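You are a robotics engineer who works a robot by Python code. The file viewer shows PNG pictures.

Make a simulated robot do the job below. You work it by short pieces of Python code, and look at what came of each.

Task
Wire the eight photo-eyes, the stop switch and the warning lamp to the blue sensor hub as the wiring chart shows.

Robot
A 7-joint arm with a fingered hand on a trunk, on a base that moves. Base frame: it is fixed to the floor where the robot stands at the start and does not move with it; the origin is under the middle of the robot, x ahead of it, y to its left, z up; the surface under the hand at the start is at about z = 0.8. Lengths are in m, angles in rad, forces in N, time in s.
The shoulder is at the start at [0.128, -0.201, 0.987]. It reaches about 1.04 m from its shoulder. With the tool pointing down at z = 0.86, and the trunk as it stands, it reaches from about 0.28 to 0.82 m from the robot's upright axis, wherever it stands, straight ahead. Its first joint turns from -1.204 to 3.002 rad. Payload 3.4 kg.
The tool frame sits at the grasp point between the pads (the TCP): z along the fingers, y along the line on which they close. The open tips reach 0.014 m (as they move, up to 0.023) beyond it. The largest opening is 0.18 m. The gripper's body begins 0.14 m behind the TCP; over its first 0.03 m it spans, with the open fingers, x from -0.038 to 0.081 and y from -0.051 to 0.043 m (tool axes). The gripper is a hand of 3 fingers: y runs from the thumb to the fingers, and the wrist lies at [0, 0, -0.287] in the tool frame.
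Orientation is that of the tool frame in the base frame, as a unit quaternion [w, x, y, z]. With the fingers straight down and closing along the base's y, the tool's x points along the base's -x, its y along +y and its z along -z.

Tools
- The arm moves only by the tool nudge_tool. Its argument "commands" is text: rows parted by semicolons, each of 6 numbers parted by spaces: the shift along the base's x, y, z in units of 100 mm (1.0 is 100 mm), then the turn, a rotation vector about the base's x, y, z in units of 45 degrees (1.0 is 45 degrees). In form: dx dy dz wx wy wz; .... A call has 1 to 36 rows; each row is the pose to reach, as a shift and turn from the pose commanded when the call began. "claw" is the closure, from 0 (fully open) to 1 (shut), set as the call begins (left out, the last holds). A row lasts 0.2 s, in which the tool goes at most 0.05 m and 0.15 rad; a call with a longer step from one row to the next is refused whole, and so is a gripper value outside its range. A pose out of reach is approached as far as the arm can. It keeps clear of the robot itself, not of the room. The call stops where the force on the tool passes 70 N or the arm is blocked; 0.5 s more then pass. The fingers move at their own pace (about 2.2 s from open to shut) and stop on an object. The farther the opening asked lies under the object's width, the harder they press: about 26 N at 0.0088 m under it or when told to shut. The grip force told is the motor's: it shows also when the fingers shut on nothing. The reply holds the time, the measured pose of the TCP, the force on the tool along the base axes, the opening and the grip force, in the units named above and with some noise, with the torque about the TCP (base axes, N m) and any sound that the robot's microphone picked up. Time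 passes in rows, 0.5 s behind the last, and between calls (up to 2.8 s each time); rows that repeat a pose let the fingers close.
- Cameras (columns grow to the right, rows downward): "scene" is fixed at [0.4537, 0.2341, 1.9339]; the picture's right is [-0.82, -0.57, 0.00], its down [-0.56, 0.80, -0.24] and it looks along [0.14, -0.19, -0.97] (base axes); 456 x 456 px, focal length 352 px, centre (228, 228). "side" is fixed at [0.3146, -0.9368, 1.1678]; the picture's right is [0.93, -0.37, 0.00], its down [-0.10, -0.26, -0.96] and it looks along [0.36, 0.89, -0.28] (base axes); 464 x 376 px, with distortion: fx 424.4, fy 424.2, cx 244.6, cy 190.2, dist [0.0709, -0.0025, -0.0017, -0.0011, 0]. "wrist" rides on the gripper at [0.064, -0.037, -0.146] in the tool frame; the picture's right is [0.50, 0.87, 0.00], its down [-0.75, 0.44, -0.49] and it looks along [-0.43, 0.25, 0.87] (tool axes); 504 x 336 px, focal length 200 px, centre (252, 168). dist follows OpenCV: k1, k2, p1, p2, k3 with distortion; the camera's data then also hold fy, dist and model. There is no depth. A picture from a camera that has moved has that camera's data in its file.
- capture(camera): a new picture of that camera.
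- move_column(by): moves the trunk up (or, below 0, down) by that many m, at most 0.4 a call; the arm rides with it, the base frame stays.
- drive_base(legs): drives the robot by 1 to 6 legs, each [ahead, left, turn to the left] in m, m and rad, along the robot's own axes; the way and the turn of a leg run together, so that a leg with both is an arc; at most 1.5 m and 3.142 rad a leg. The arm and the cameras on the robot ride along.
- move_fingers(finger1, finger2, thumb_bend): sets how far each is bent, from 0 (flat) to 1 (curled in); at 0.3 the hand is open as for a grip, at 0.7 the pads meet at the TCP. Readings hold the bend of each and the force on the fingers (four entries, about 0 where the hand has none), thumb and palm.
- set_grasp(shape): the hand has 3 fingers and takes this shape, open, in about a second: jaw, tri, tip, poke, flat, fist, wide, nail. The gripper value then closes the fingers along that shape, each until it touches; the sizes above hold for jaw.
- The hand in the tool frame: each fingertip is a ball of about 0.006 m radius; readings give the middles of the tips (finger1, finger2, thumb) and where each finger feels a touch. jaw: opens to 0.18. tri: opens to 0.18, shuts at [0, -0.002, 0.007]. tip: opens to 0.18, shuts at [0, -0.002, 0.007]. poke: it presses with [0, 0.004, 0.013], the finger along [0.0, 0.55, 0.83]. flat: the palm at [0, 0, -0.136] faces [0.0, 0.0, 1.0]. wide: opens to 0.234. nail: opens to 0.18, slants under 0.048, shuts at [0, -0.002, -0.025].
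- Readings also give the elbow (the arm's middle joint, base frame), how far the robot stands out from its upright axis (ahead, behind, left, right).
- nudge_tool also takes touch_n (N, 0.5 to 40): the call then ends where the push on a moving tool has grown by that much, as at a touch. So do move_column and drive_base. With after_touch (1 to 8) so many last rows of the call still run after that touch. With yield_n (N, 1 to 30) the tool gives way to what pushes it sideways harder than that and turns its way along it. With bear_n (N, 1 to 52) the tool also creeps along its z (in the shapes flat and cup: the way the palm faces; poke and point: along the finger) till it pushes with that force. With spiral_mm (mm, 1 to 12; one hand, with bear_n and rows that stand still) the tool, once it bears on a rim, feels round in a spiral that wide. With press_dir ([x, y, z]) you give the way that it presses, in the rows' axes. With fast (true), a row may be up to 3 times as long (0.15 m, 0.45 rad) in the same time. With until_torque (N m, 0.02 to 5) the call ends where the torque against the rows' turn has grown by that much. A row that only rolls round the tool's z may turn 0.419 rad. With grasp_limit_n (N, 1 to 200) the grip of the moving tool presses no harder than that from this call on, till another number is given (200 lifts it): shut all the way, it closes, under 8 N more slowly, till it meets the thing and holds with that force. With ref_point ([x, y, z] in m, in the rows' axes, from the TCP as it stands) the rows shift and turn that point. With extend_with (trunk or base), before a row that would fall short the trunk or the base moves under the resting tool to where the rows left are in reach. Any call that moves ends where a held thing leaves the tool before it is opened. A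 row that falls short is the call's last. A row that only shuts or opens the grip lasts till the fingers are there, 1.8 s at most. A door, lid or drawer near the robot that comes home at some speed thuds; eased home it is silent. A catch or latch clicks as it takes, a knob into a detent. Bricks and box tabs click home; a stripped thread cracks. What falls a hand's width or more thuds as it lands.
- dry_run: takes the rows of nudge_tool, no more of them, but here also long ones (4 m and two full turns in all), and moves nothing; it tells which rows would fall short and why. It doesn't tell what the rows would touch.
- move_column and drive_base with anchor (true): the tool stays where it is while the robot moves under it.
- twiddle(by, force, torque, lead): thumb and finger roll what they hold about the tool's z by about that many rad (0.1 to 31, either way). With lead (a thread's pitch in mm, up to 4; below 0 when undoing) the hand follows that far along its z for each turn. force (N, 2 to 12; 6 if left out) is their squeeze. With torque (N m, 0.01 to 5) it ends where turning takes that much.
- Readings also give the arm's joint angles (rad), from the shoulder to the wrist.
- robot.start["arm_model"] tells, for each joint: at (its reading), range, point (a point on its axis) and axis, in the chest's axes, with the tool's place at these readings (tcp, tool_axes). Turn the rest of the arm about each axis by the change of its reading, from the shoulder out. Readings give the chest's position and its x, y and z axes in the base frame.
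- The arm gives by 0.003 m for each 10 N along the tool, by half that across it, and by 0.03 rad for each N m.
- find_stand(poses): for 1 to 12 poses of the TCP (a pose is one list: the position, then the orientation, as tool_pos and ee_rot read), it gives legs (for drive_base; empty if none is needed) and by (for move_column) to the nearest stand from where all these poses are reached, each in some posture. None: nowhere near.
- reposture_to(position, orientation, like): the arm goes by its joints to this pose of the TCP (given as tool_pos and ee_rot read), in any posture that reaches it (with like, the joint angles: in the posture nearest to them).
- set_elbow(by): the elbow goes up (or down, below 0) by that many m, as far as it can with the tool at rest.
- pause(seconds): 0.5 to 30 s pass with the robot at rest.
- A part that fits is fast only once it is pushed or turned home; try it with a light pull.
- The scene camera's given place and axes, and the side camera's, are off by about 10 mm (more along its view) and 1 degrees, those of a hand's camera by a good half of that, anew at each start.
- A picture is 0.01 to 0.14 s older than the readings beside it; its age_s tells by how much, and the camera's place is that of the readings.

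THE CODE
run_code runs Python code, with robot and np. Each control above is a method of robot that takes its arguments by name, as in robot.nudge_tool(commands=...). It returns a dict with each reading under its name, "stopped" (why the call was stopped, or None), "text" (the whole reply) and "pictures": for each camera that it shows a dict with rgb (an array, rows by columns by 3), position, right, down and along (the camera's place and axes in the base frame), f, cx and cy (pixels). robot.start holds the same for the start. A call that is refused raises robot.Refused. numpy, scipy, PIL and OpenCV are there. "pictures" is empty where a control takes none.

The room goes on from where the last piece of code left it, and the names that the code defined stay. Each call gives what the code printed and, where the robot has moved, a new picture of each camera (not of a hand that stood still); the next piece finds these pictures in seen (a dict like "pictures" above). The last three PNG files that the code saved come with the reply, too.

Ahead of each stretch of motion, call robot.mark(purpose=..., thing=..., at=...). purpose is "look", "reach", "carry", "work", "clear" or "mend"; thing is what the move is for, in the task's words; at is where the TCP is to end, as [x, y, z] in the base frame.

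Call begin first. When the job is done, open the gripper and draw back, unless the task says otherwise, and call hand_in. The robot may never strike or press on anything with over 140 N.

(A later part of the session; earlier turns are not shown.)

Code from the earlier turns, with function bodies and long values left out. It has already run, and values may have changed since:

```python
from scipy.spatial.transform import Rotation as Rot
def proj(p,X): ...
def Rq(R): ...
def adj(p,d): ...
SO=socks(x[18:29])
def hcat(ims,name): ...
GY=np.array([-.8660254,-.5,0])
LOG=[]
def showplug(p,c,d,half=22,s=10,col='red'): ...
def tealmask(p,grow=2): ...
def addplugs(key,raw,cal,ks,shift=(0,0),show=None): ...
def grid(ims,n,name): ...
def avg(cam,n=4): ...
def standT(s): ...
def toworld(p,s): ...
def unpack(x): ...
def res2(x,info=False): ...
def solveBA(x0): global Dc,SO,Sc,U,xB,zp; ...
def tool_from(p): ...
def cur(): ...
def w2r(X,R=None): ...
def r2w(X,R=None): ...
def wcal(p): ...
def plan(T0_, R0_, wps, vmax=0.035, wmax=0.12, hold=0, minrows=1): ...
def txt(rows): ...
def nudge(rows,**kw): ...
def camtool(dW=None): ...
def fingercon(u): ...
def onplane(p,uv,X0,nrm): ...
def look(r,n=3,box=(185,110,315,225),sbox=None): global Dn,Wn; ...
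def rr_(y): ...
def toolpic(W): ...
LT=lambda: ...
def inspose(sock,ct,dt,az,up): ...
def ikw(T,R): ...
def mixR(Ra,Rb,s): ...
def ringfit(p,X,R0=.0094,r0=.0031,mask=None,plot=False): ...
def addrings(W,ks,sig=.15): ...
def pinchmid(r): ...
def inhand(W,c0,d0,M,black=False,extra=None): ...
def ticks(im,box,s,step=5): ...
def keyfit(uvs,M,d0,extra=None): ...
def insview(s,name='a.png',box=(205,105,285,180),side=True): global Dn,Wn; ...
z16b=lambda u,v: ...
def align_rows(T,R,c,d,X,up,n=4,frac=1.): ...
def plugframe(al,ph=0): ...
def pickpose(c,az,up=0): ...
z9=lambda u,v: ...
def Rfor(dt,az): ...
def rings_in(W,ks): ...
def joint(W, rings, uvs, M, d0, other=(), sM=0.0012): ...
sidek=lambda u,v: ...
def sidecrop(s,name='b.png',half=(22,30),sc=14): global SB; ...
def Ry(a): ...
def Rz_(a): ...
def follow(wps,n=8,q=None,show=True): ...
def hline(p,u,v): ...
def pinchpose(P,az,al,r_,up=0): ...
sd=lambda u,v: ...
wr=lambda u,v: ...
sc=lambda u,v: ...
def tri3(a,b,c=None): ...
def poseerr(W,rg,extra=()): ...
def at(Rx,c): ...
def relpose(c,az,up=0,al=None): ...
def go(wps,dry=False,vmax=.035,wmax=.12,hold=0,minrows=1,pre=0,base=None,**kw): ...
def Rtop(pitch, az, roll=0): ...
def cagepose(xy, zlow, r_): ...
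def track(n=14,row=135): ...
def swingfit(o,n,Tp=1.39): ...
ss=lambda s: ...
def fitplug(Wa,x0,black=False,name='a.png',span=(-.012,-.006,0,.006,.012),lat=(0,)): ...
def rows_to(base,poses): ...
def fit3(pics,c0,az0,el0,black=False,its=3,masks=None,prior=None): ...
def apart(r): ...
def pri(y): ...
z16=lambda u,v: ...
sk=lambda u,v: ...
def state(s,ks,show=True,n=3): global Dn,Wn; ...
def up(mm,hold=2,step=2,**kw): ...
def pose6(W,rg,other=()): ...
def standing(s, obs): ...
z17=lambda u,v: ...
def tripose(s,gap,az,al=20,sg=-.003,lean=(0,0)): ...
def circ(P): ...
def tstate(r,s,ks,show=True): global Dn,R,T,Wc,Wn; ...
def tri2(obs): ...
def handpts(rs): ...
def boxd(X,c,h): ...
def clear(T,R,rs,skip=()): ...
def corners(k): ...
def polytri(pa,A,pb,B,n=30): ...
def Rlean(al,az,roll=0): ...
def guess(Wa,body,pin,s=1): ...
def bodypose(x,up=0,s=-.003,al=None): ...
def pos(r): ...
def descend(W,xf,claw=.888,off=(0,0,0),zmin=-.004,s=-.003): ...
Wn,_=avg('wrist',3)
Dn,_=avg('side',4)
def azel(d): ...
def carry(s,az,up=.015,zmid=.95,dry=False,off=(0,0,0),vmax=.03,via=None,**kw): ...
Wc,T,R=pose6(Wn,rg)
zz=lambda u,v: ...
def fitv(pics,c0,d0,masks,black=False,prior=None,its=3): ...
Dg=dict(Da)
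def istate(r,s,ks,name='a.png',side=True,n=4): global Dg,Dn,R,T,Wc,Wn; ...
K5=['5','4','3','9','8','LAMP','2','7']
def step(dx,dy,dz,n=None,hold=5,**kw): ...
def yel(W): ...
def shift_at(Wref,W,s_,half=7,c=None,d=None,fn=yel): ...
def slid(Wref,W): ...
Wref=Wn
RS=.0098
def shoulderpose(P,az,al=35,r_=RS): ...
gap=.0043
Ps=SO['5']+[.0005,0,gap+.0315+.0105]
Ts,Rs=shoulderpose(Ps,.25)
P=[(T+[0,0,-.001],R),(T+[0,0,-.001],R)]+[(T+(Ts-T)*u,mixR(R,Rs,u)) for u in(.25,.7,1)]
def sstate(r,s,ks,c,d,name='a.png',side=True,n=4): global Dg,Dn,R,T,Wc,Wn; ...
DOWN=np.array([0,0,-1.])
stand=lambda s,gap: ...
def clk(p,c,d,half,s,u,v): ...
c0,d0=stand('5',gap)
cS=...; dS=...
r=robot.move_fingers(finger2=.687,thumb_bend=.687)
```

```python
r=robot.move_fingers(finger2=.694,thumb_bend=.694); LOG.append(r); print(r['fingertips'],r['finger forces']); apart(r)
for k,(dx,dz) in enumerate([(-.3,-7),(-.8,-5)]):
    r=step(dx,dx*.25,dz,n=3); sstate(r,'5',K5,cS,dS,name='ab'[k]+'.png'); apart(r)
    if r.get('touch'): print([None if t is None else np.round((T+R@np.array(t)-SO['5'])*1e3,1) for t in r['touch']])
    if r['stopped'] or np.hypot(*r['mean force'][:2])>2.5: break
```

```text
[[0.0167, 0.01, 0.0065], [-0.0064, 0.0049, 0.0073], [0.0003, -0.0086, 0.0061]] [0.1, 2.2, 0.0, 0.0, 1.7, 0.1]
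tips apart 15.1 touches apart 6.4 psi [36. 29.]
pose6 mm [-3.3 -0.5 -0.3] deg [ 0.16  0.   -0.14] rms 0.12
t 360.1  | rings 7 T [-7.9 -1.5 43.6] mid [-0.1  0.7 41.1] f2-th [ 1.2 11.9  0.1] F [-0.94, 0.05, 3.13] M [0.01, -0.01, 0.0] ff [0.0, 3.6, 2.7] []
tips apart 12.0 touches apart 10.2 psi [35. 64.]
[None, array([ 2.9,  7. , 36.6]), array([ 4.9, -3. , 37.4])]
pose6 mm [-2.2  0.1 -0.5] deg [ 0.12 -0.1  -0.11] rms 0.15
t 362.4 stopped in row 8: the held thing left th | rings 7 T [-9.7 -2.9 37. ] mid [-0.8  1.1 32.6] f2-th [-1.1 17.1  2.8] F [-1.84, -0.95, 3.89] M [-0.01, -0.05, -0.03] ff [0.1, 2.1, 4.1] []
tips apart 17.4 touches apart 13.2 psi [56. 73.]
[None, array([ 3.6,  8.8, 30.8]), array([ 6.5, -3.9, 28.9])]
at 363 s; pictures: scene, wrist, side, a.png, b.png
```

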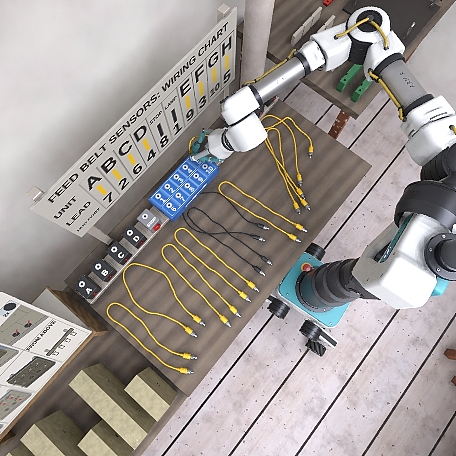

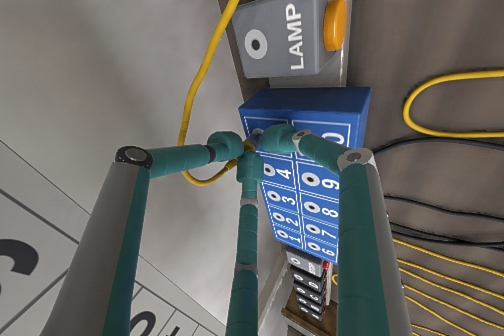

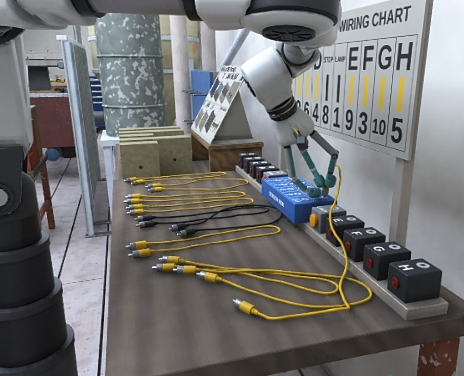

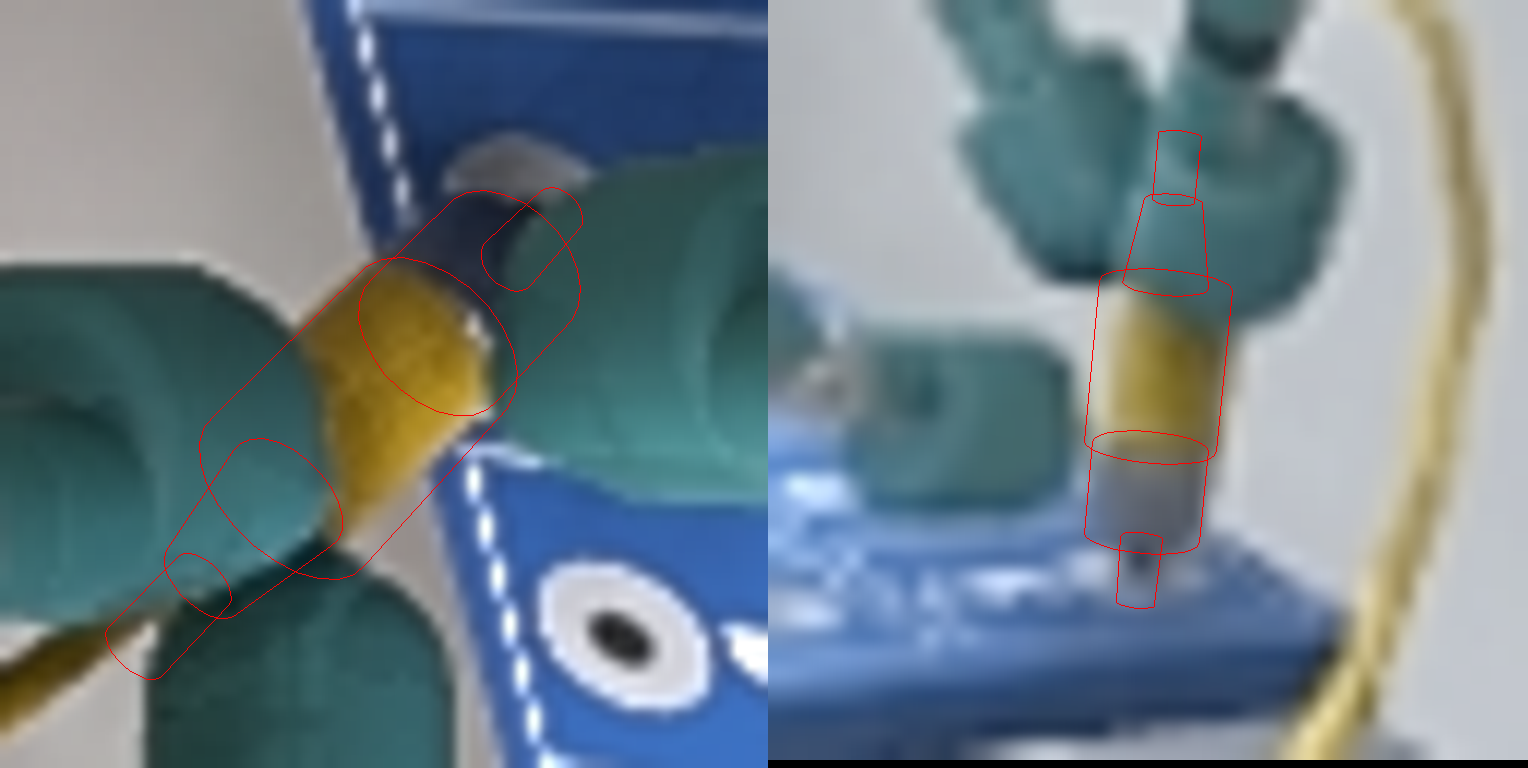

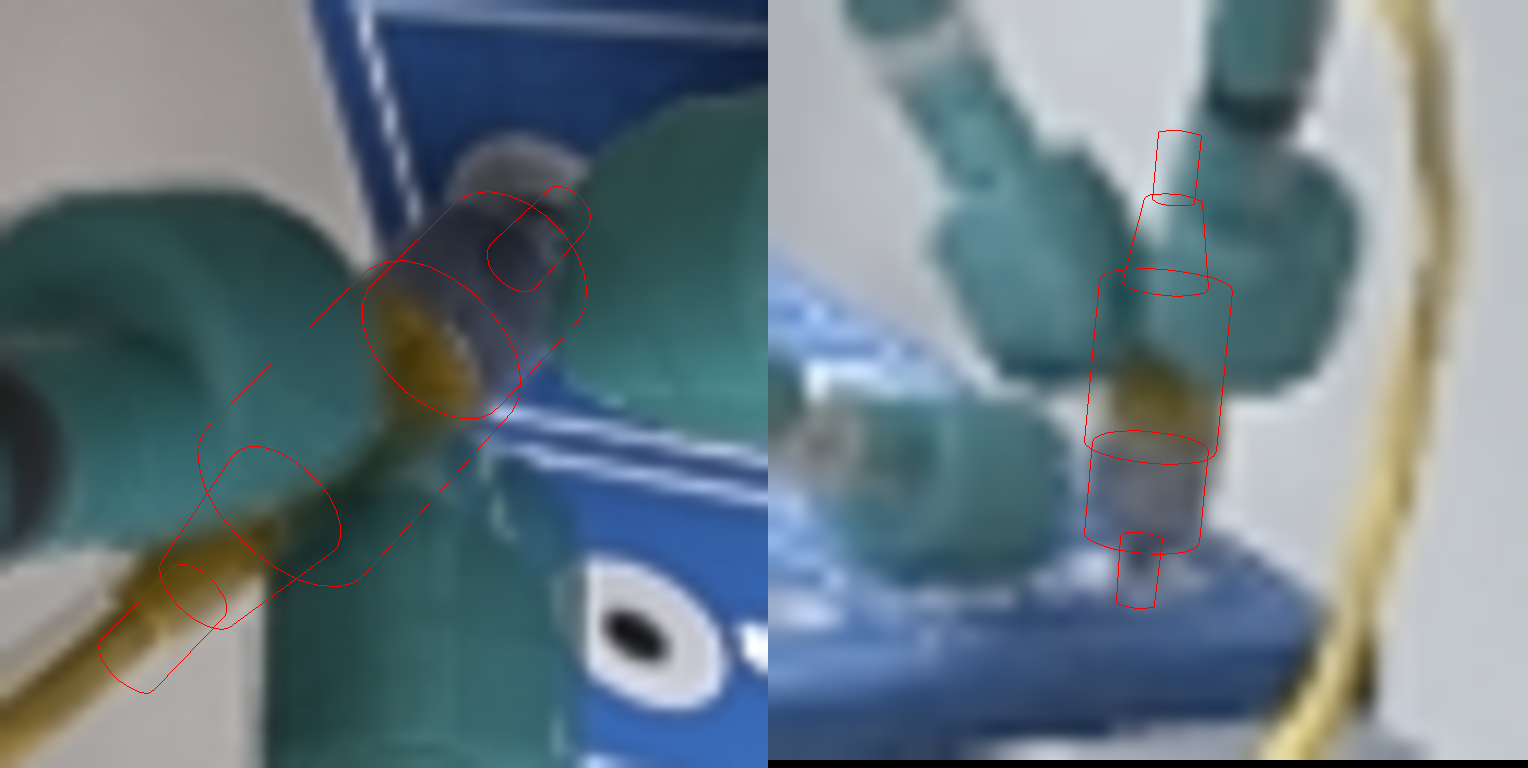

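```python
def ringpose(s,h,al,az,off=(0,0),roll=0):
    R=Rlean(al,az,roll); return SO[s]+np.r_[off,h]-R[:,2]*.007,R
for al in(8,10,12,14): print(al,clear(*ringpose('5',.036,al,0.),[.009]*3)[:2],clear(*ringpose('5',.047,al,0.,(.003,0)),[.02]*3)[:1])
for r_ in LOG:
    if r_['t'] in(220.5,233.3,239.5): print(r_['t'],r_['fingertips'],r_['bend'])
Ts,Rs=ringpose('5',.047,13,0.,(.003,0)); follow([(Ts,Rs)]); go([(Ts,Rs)],dry=True,base=(T,R))
```

```text
8 [('chart', (0, 66)), ('hub', (28, 0))] [('chart', (-6, 58))]
10 [('chart', (4, 59)), ('hub', (28, 0))] [('chart', (-4, 58))]
12 [('chart', (7, 59)), ('hub', (27, 0))] [('chart', (-2, 58))]
14 [('chart', (10, 59)), ('hub', (27, 0))] [('chart', (1, 58))]
220.5 [[0.0143, 0.0084, 0.007], [-0.0095, 0.013, 0.0078], [-0.0006, -0.0071, 0.004]] [0.66, 0.66, 0.68]
233.3 [[0.0267, 0.0151, 0.0073], [-0.0087, 0.0118, 0.0081], [-0.0004, -0.0061, 0.0045]] [0.59, 0.66, 0.68]
239.5 [[0.0117, 0.0061, 0.0067], [-0.0105, 0.0121, 0.0085], [-0.0004, -0.0061, 0.0045]] [0.67, 0.66, 0.68]
[ 0.827 -0.12   0.921] [ 1.6   0.45 -1.68  1.36 -1.73  1.33  1.99] e 0.000 worst 0.68 elbow [ 0.57 -0.42  1.25]
6 every row is in reach
at 363 s; pictures: scene, wrist, side
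```

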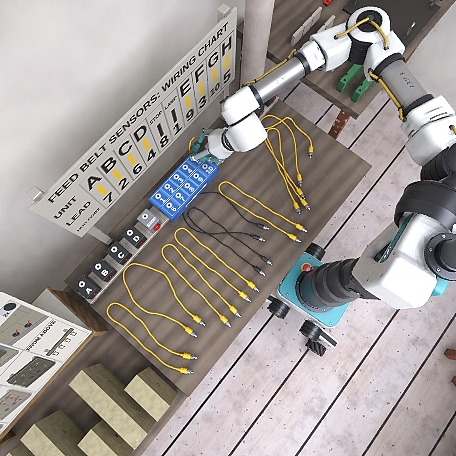

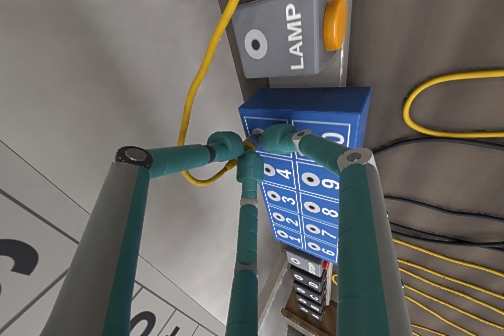

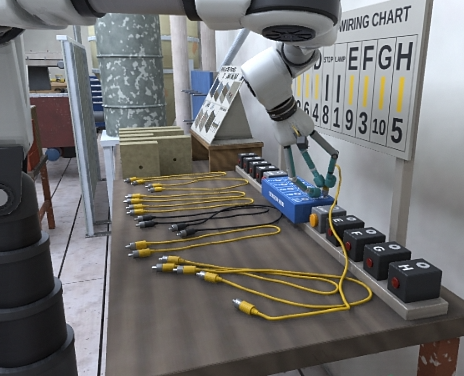

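```python
Ts,Rs=ringpose('5',.046,17,0.,(.003,0)); print(clear(Ts,Rs,[.019]*3)[:2])
P=[(T+[0,0,.002],R),(T+[0,0,.004],R)]+[(T+[0,0,.004]+(Ts-T-[0,0,.004])*np.array([u,u,min(1,u*1.5)]),mixR(R,Rs,u)) for u in(.2,.45,.7,.9,1)]
r=nudge(rows_to((T,R),P),claw=.87); print(r['fingertips'],r['force'])
sstate(r,'5',K5,cS,dS)
```

```text
[('chart', (5, 58)), ('hub', (34, 0))]
[[0.0144, 0.0095, 0.007], [-0.0158, 0.0092, 0.0067], [-0.0003, -0.0173, 0.007]] [-0.6, -0.7, 0.3]
pose6 mm [-3.   0.1 -0.1] deg [ 0.14 -0.11 -0.22] rms 0.22
t 365.0  | rings 5 T [-0.3  0.6 52.6] mid [10.3  1.2 48.6] f2-th [ 0.1 30.7  0.5] F [-0.6, -0.7, 0.3] M [0.05, -0.07, 0.01] ff [0.0, 0.0, 0.0] []
at 365 s; pictures: scene, wrist, side, a.png
```

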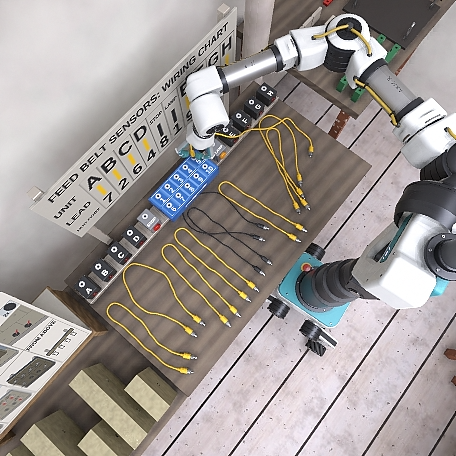

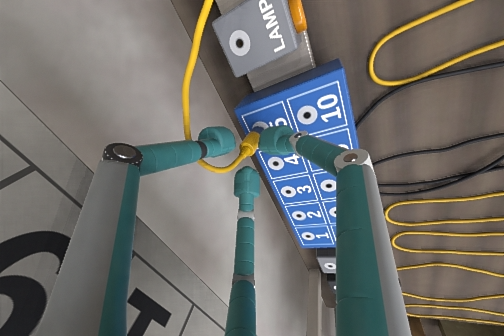

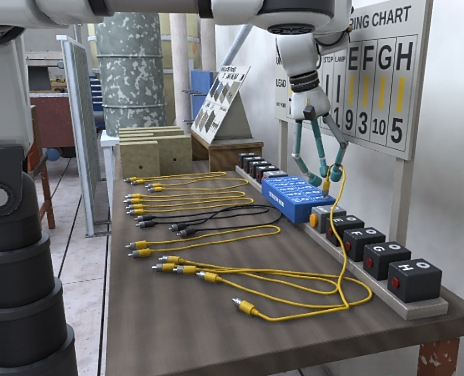

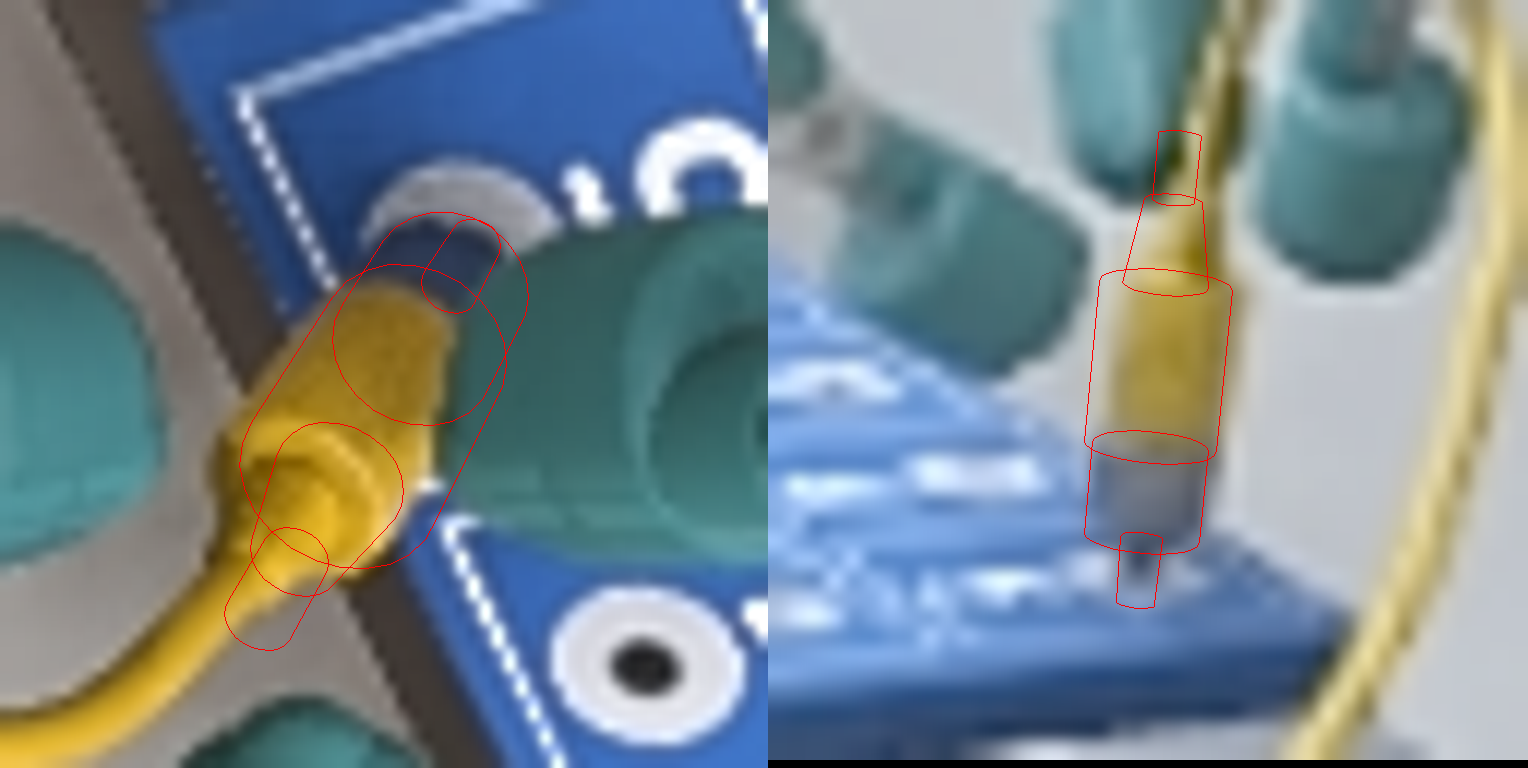

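```python
c0,d0=cS,dS
cS,dS=standing('5',[(Wc,-.0204,clk(Wc,c0,d0,32,12,250,562),.4),(Wc,-.01,clk(Wc,c0,d0,32,12,298,503),.4),(Dg,-.01,clk(Dg,c0,d0,20,19,1186-768,283),.4),(Dg,-.0204,clk(Dg,c0,d0,20,19,1200-768,203),.5)])
X=cS-dS*.0195-SO['5']; print('boot',np.round(X*1e3,1))
Ts,Rs=ringpose('5',X[2]+.0005,19,0.,X[:2]+[.0007,0]); print(clear(Ts,Rs,[.018]*3)[:1])
r=nudge(rows_to((T,R),[(T+(Ts-T)*.6,mixR(R,Rs,.8)),(Ts,Rs)]))
r=nudge(np.zeros((2,6)),claw=.975,grasp_limit_n=16); print(r['fingertips'],r.get('touch'),r['finger_gap'],r['grip_force'])
sstate(r,'5',K5,cS,dS)
def tipsw(r,s):
    print(' tips',[np.round((T+R@np.array(t)-SO[s])*1e3,1) for t in r['fingertips']])
    if r.get('touch'): print(' touch',[None if t is None else np.round((T+R@np.array(t)-SO[s])*1e3,1) for t in r['touch']])
tipsw(r,'5')
```

```text
gap mm 5.3 top leans [ 6.9 -1. ] res [-0.4  1.6  0.9 -2.3  0.4 -0.4  0.3 -0.8 -1.2  0.2]
boot [ 5.8 -0.8 45.9]
[('chart', (5, 58))]
[[0.0085, 0.0054, 0.0071], [-0.0073, 0.0043, 0.0066], [0.0004, -0.0085, 0.0051]] [[0.008, 0.0062, 0.0144], [-0.0043, 0.0012, 0.0068], [-0.0017, -0.0043, 0.008]] 0.0065 7.3
pose6 mm [-2.9  0.1 -0.5] deg [ 0.05  0.02 -0.22] rms 0.07
t 367.3  | rings 4 T [ 3.9 -0.5 52.4] mid [ 9.6 -0.7 48.1] f2-th [ 0.7 14.9 -1.4] F [-1.55, -0.06, 0.44] M [-0.01, 0.08, 0.03] ff [8.3, 4.4, 3.1] []
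 tips [array([-3.3, -0.2, 42.4]), array([10. ,  6.8, 47.4]), array([ 9.3, -8.1, 48.8])]
 touch [array([-1. ,  0.7, 35.5]), array([ 9.1,  2.6, 46.9]), array([ 9.9, -3.4, 46. ])]
at 367 s; pictures: scene, wrist, side, a.png
```

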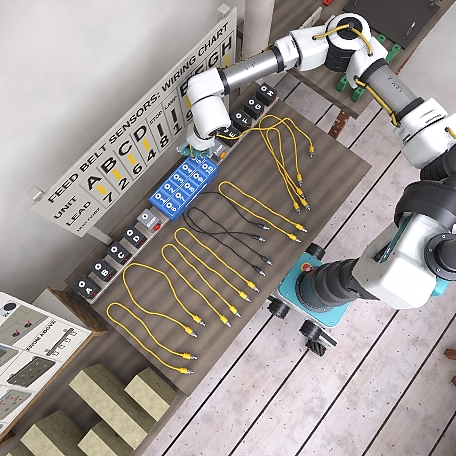

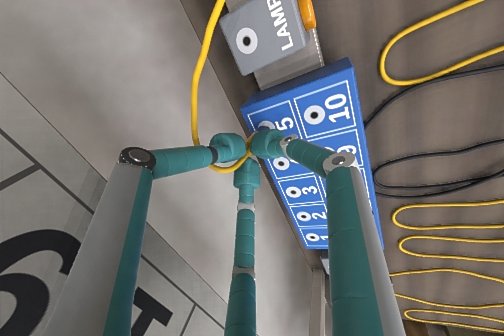

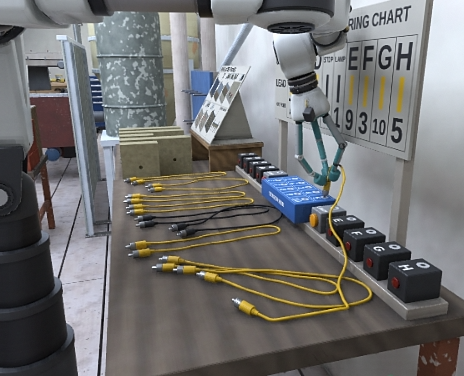

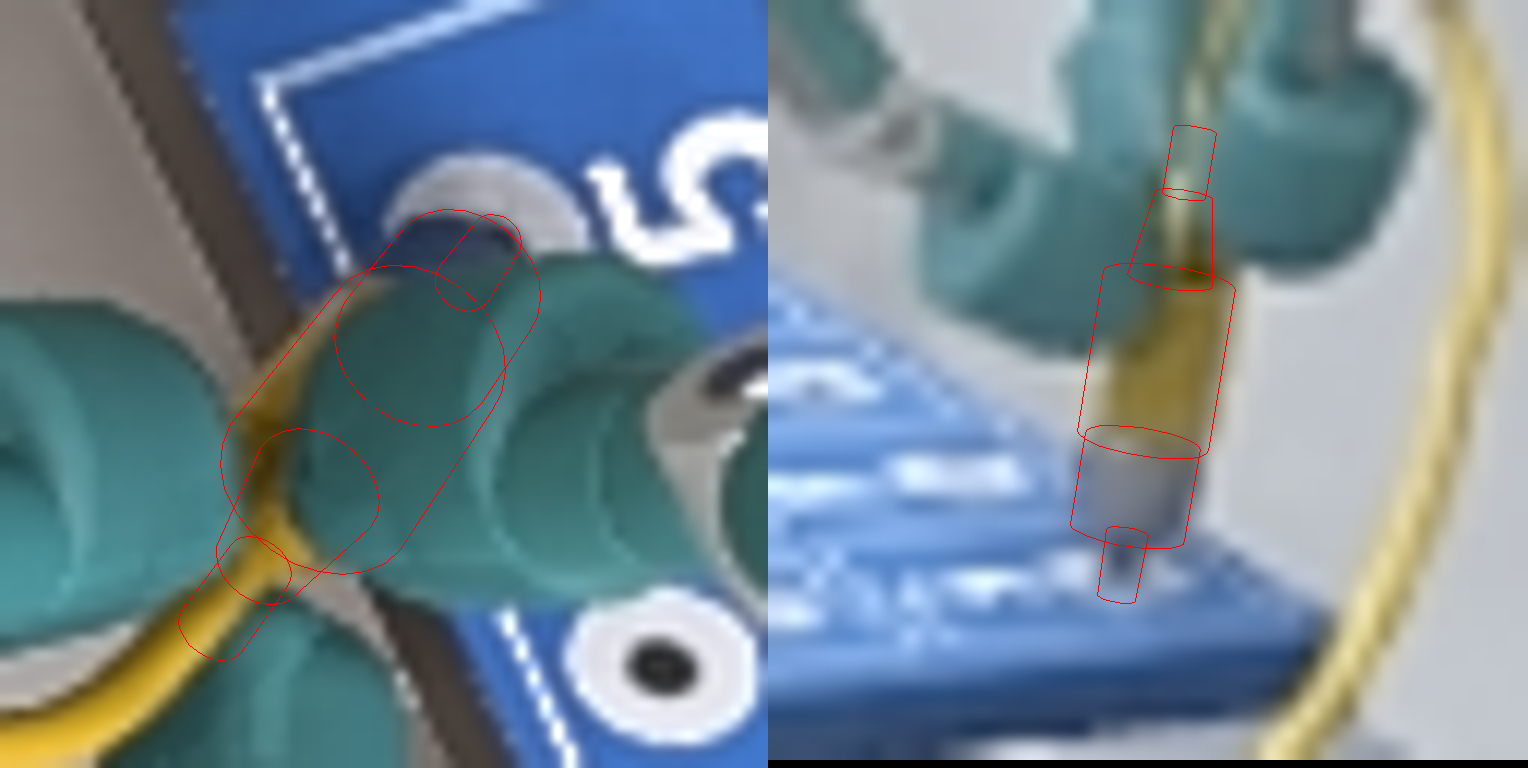

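```python
RP=.0145
Ts,Rs=shoulderpose(SO['5']+[.0055,-.0005,.030],0.1,al=33,r_=RP); print(clear(Ts,Rs,[.02]*3)[:2],np.round((Ts-T)*1e3,1))
P=[(T,R)]+[(T+(Ts-T)*u,mixR(R,Rs,u)) for u in(.2,.55,.85,1)]
robot.mark(purpose='mend',thing='tilted plug in hub port 5',at=list(map(float,w2r(Ts))))
r=nudge(rows_to((T,R),P),claw=.845); print(r['fingertips'],r['force'])
sstate(r,'5',K5,cS,dS); tipsw(r,'5')
```

```text
[('hub', (8, 0)), ('chart', (32, 58))] [ -8.3  -0.9 -20.4]
[[0.0167, 0.0101, 0.0067], [-0.017, 0.0113, 0.0072], [0.0006, -0.0204, 0.007]] [-0.1, -0.8, 0.2]
pose6 mm [-1.   0.2 -0.3] deg [ 0.12 -0.08 -0.15] rms 0.19
t 369.4  | rings 7 T [-3.2 -2.  31.9] mid [ 8.5 -0.7 31.2] f2-th [-4.  36.  -0.4] F [-0.1, -0.8, 0.2] M [0.01, 0.02, 0.0] ff [0.0, 0.0, 0.0] []
 tips [array([-15.7,  -2.8,  15.6]), array([ 6.5, 17.3, 31. ]), array([ 10.5, -18.7,  31.4])]
at 369 s; pictures: scene, wrist, side, a.png
```

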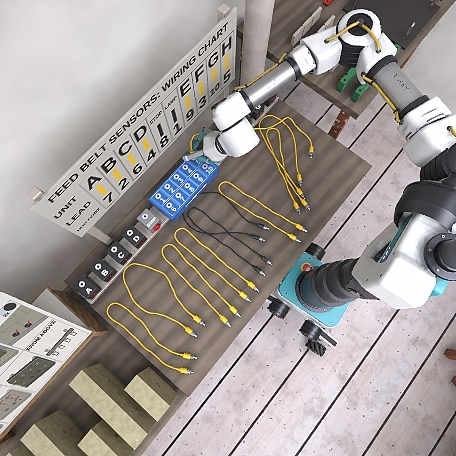

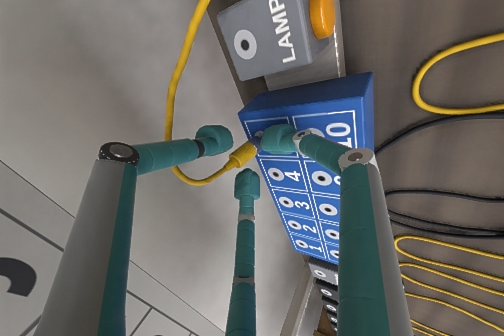

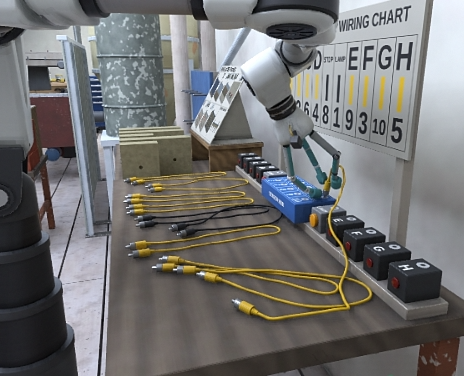

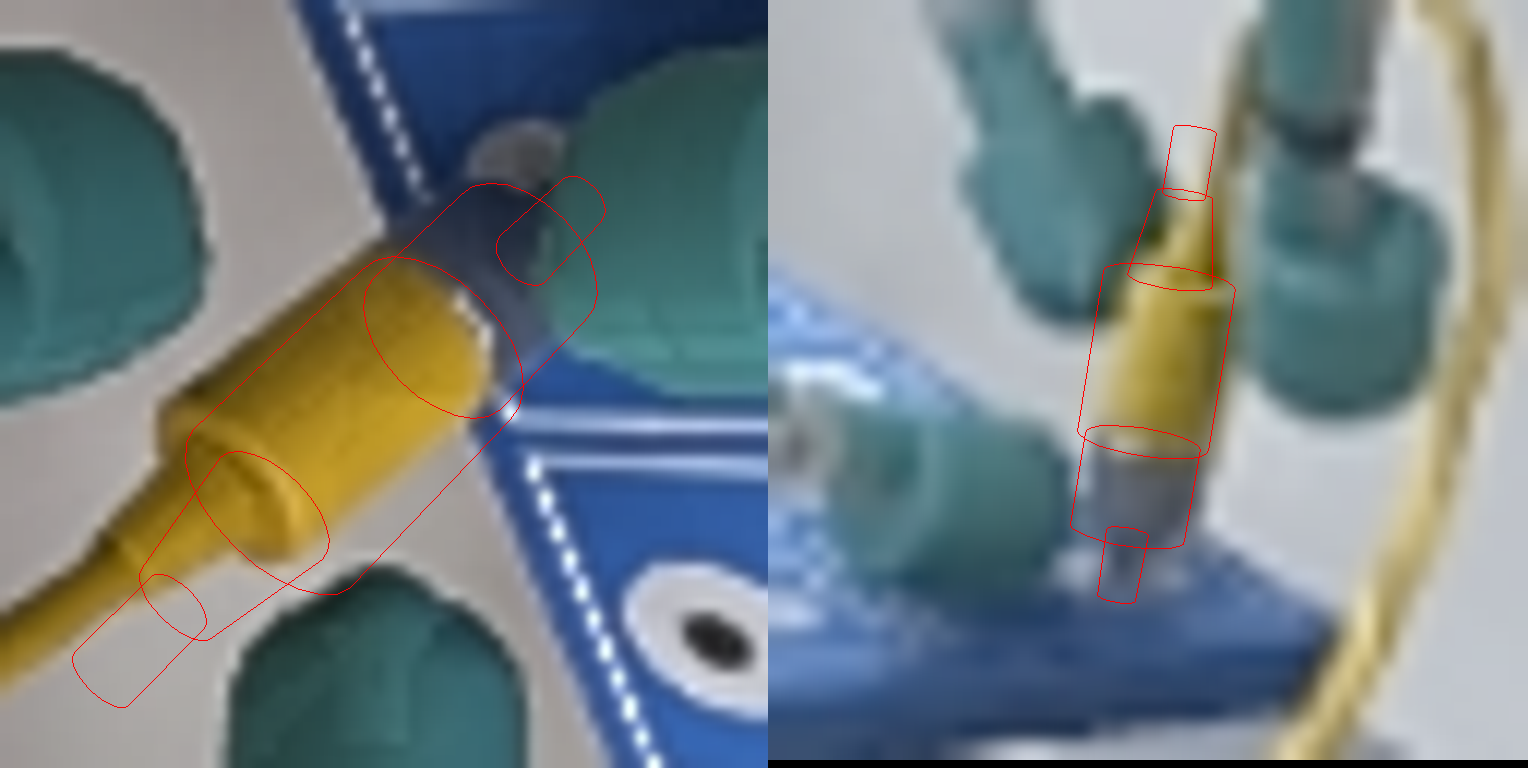

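```python
c0,d0=cS,dS
cS,dS=standing('5',[(Wc,-.0204,clk(Wc,c0,d0,32,12,125,563),.4),(Wc,-.01,clk(Wc,c0,d0,32,12,226,480),.4),(Dg,-.01,clk(Dg,c0,d0,20,19,1188-768,288),.4),(Dg,-.0204,clk(Dg,c0,d0,20,19,1207-768,203),.5)])
X=cS-dS*.004-SO['5']; print('grip point',np.round(X*1e3,1))
Ts,Rs=shoulderpose(SO['5']+X+[.001,0,0],0.1,al=33,r_=RP); print(np.round((Ts-T)*1e3,1))
r=nudge(rows_to((T,R),[(Ts,R)]))
r=robot.move_fingers(finger2=.73,thumb_bend=.73); LOG.append(r); apart(r)
sstate(r,'5',K5,cS,dS); tipsw(r,'5'); print(r['fingertips'])
```

```text
gap mm 6.6 top leans [ 8.3 -5.9] res [ 0.1 -0.2  0.9 -0.1  0.8 -1.3  0.8 -0.8 -1.5  1. ]
grip point [ 5.  -3.5 31.6]
[-0.7 -2.4  1.6]
tips apart 23.4 touches apart 15.8 psi [7. 2.]
pose6 mm [-2.5  0.3 -0.3] deg [ 0.09 -0.1  -0.24] rms 0.17
t 370.8  | rings 7 T [-3.7 -4.  34.2] mid [ 3.5 -2.4 31.3] f2-th [-3.4 23.1 -0. ] F [0.05, -0.15, 0.47] M [0.0, -0.03, -0.03] ff [0.1, 7.1, 7.1] []
 tips [array([-16.3,  -4.8,  17.8]), array([ 1.8,  9.1, 31.2]), array([  5.2, -14. ,  31.3])]
 touch [None, array([ 2.7,  5.8, 32.2]), array([ 4.8, -9.7, 30.9])]
[[0.0167, 0.0101, 0.0067], [-0.0097, 0.0088, 0.0062], [0.0011, -0.0119, 0.0067]]
at 371 s; pictures: scene, wrist, side, a.png
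```

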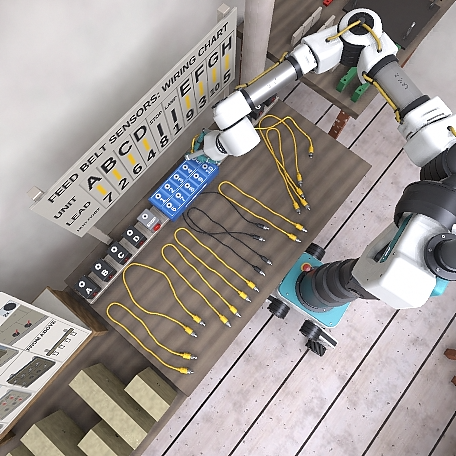

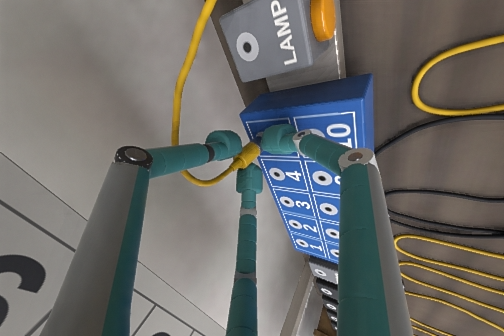

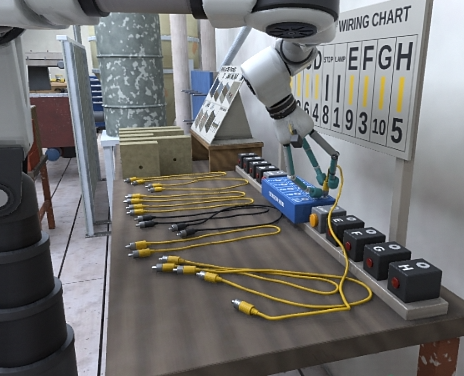

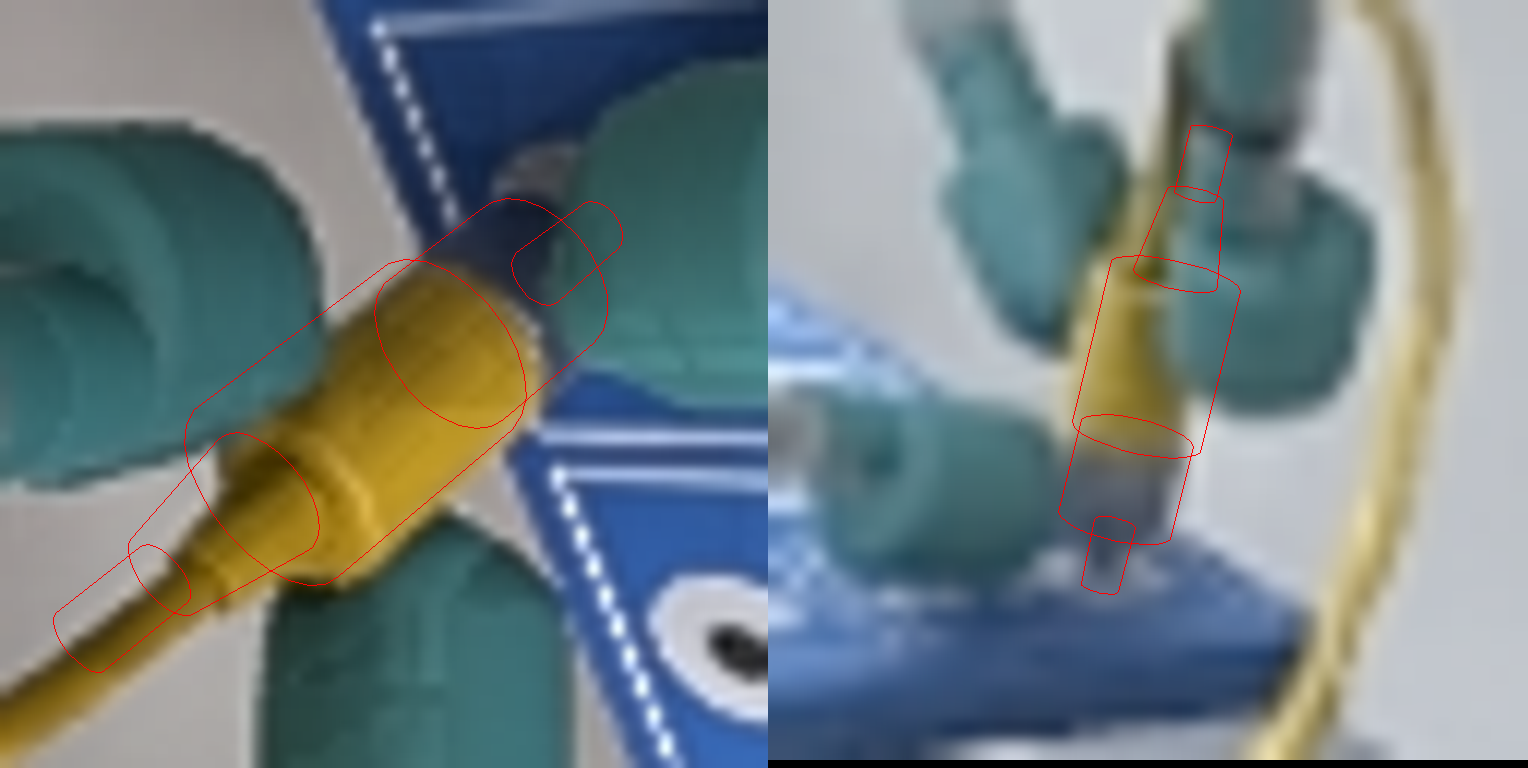

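```python
c0,d0=cS,dS
cS,dS=standing('5',[(Wc,-.0204,clk(Wc,c0,d0,32,12,200,583),.4),(Wc,-.01,clk(Wc,c0,d0,32,12,298,508),.4),(Dg,-.01,clk(Dg,c0,d0,20,19,1143-768,280),.5),(Dg,-.0204,clk(Dg,c0,d0,20,19,1157-768,197),.5)])
ct,dt=R.T@(cS-T),R.T@dS; Wref=Wn
robot.mark(purpose='work',thing='plug into hub port 5',at=list(map(float,w2r(T-[.003,-.002,.008]))))
piv=SO['5']-[0,0,.002]; ax=np.cross(dS,DOWN); rv=ax/np.linalg.norm(ax)*np.arcsin(np.linalg.norm(ax)); P=[]
for u,dz in[(.4,.001),(.8,.003),(1,.005),(1,.007),(1,.0085)]+[(1,.0085)]*5:
    Q=Rot.from_rotvec(rv*u).as_matrix(); P.append((piv+Q@(T-piv)-[0,0,dz],Q@R))
r=nudge(rows_to((T,R),P)); istate(r,'5',K5); print('plug in hand (along, across) mm',np.round(slid(Wref,Wn),2)); apart(r); tipsw(r,'5')
```

```text
gap mm 7.1 top leans [ 3.3 -5.5] res [ 0.7  0.8 -0.3 -1.2  0.7 -0.7  0.6 -0.7 -0.6  1. ]
pose6 mm [-1.9 -0.5  0.8] deg [ 0.07 -0.14 -0.13] rms 0.19
t 372.9  | rings 7 tip [ 0.6  0.3 -5.4] top leans [-0.4  0.2] F [0.19, 0.26, 9.14] M [0.0, -0.08, 0.03] ff [0.0, 8.4, 8.1] []
plug in hand (along, across) mm [-3.26 -1.31]
tips apart 22.1 touches apart 14.5 psi [ 5. 12.]
 tips [array([-16.9,  -2.5,  12.7]), array([ 1.3, 11.7, 28.1]), array([  3.6, -10.3,  28.4])]
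 touch [None, array([ 1.9,  8.3, 27.9]), array([ 4.2, -5.9, 29.1])]
at 373 s; pictures: scene, wrist, side, a.png
```

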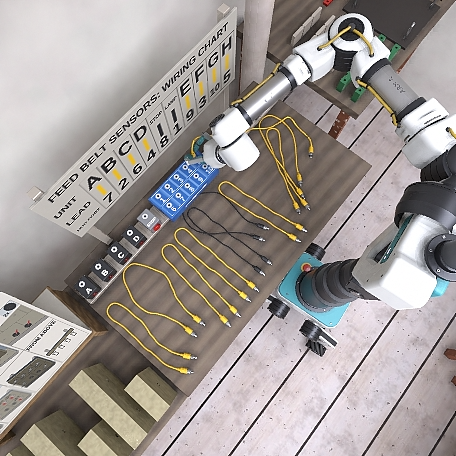

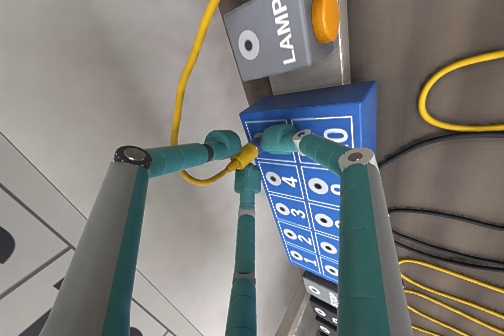

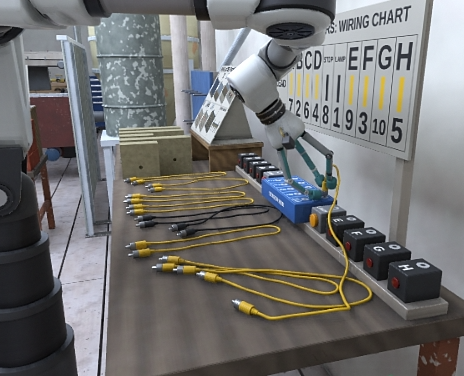

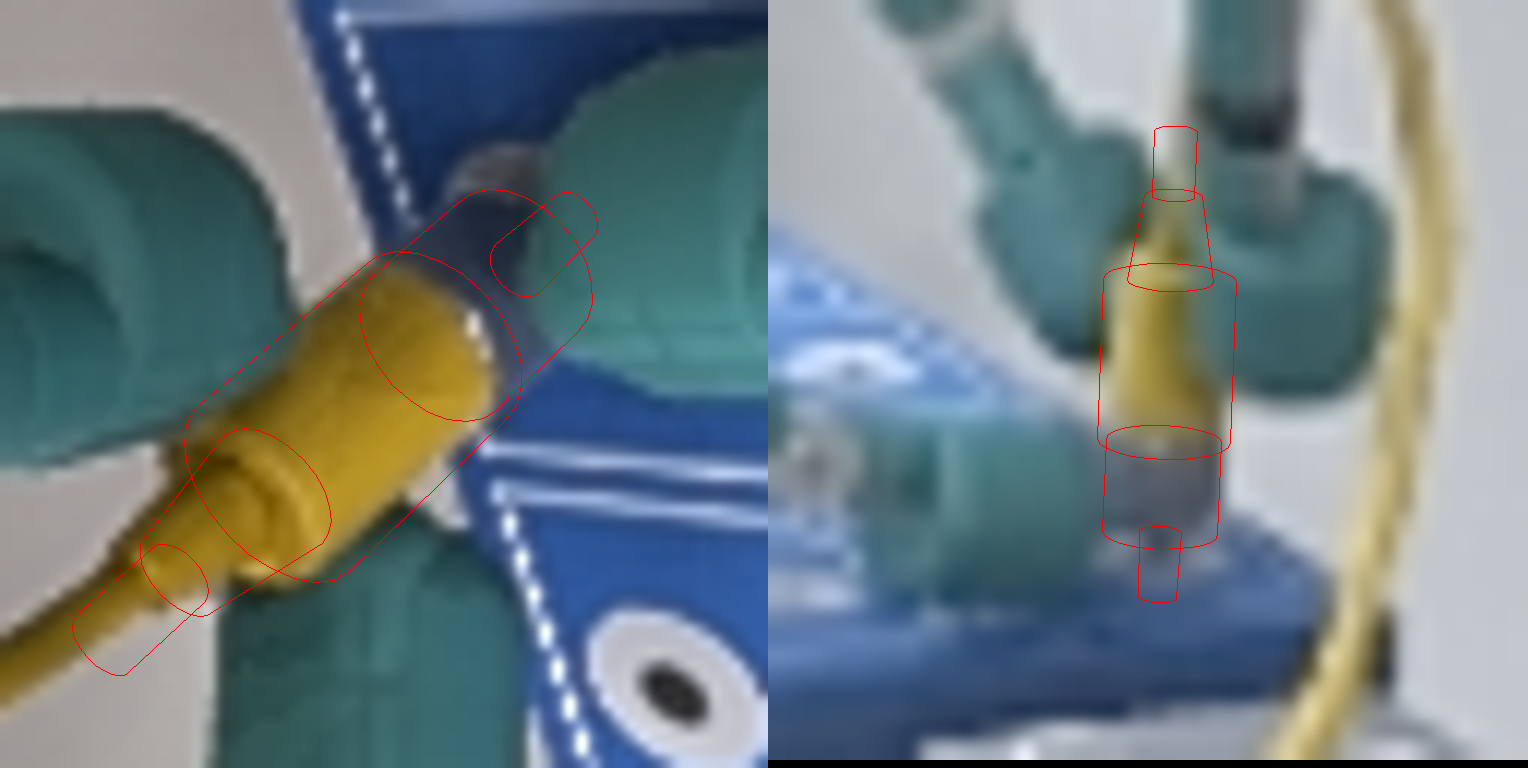

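```python
Wref2=Wn; T0_=T.copy(); piv=SO['5']+[.0005,0,0]; P=[]
for a,dz in[(0,-.0015),(.08,-.0018),(.2,-.0018),(.3,-.0018),(.33,-.0018),(.24,-.0018),(.11,-.0018),(-.02,-.0018),(-.15,-.0018),(-.27,-.0018),(-.3,-.0018),(-.22,-.0018),(-.1,-.0018)]+[(0,-.0018)]*6:
    Q=Rot.from_rotvec([0,0,a]).as_matrix(); P.append((piv+Q@(T-piv)-[0,0,dz],Q@R))
r=nudge(rows_to((T,R),P)); istate(r,'5',K5); print('hand moved',np.round((T-T0_)*1e3,1),'plug in hand (along, across) mm',np.round(slid(Wref,Wn),2)); apart(r); tipsw(r,'5')
```

```text
pose6 mm [-2.  -0.  -0.5] deg [ 0.09 -0.08 -0.04] rms 0.26
t 376.8  | rings 7 tip [-0.  -0.2 -6.4] top leans [-0. -0.] F [0.08, 0.29, 5.61] M [-0.01, -0.02, -0.04] ff [0.0, 7.9, 7.4] []
hand moved [-0.4 -0.6 -0.9] plug in hand (along, across) mm [-3.31 -0.89]
tips apart 23.8 touches apart 15.9 psi [-12.   7.]
 tips [array([-17.5,  -3. ,  11.9]), array([ 0.2, 12.7, 26.9]), array([  3.1, -10.9,  27.4])]
 touch [None, array([-0.4,  8.5, 26.7]), array([ 3.4, -6.8, 28.5])]
at 377 s; pictures: scene, wrist, side, a.png
```

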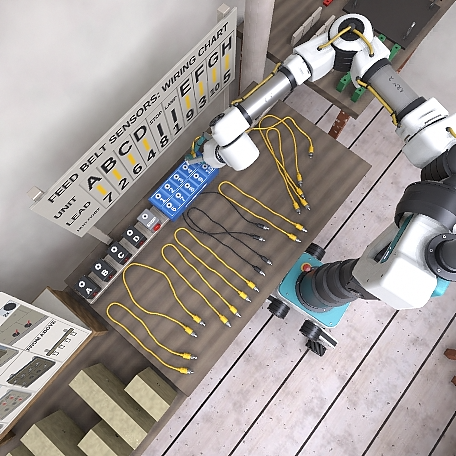

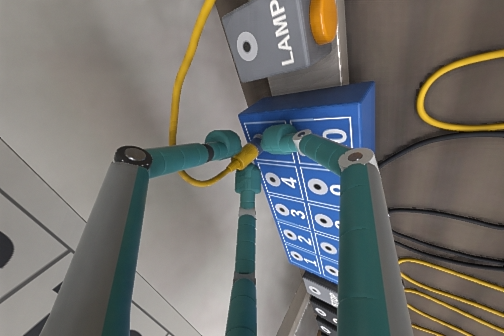

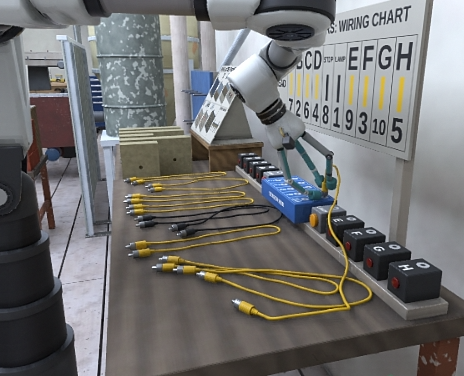

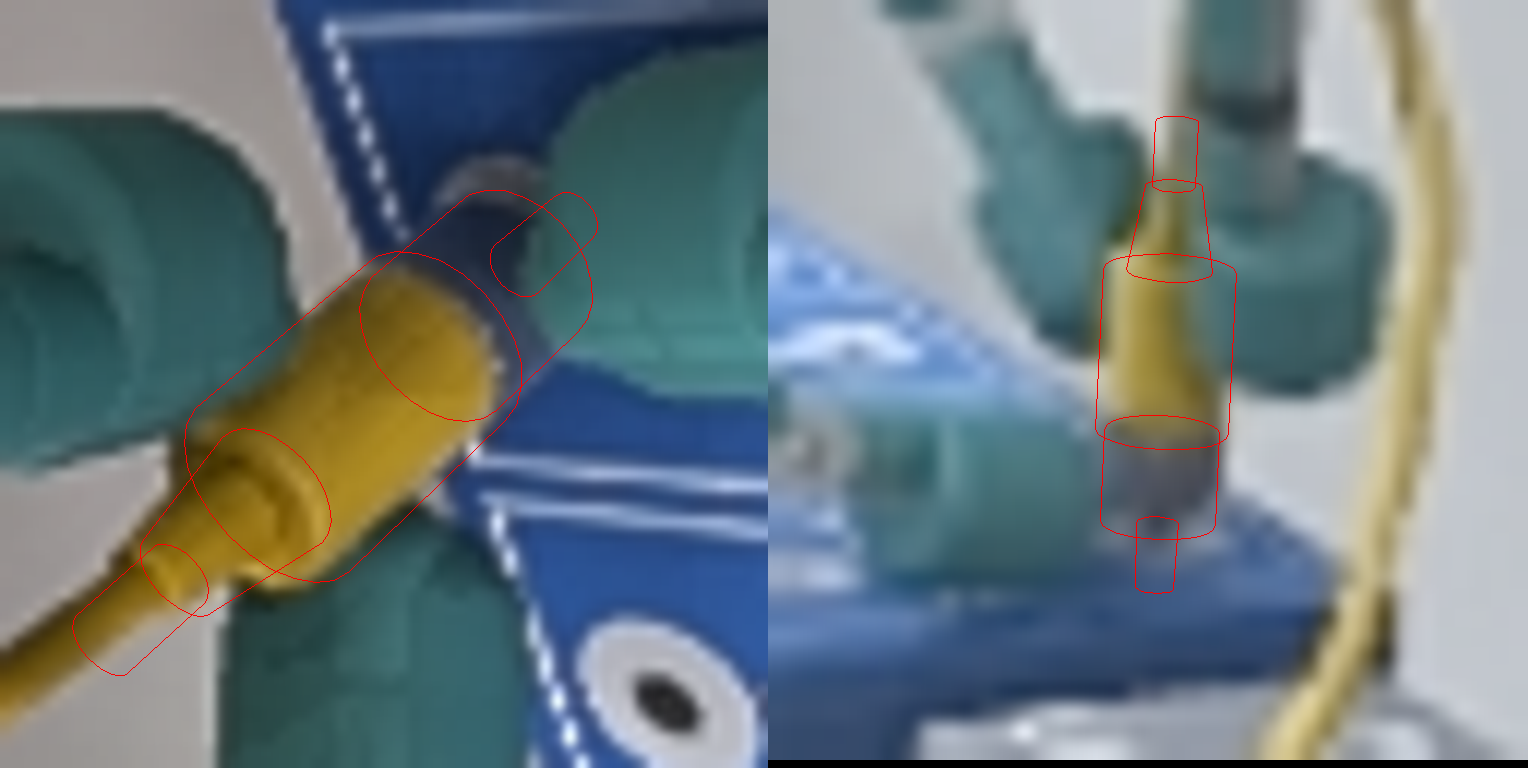

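```python
def rock(s,T,R,th=.085,rev=3,per=6,dz0=.0015,dz1=.004,hold=5,pz=-.003,off=(0,0)):
    piv=SO[s]+[off[0],off[1],pz]; n=rev*per; P=[]
    for k in range(1,n+3):
        a=th*min(1,k/2,(n+2-k)/2); ph=2*np.pi*k/per; Q=Rot.from_rotvec([a*np.cos(ph),a*np.sin(ph),0]).as_matrix()
        P.append((piv+Q@(T-piv)-[0,0,dz0+(dz1-dz0)*k/(n+2)],Q@R))
    return rows_to((T,R),P+[P[-1]]*hold)
T0_=T.copy()
r=nudge(rock('5',T,R,dz0=.001,dz1=.0035)); istate(r,'5',K5); print('hand moved',np.round((T-T0_)*1e3,1),'plug in hand (along, across) mm',np.round(slid(Wref,Wn),2)); apart(r); tipsw(r,'5')
```

```text
pose6 mm [-2.7  0.  -0.8] deg [ 0.15 -0.04 -0.07] rms 0.20
t 381.9  | rings 7 tip [  0.6   0.4 -10.1] top leans [-0.3  0. ] F [0.05, -0.27, 4.06] M [-0.03, -0.02, -0.03] ff [0.1, 7.3, 7.4] ['heard: snap']
hand moved [ 0.6  0.5 -3.7] plug in hand (along, across) mm [-2.86 -0.14]
tips apart 22.2 touches apart 14.4 psi [  6. -12.]
 tips [array([-16.8,  -2.5,   8.1]), array([-0.2, 11.6, 22.8]), array([  3.7, -10.3,  23.7])]
 touch [None, array([ 0.3,  9.1, 23.2]), array([ 2.1, -5.2, 23.9])]
at 382 s; pictures: scene, wrist, side, a.png
```

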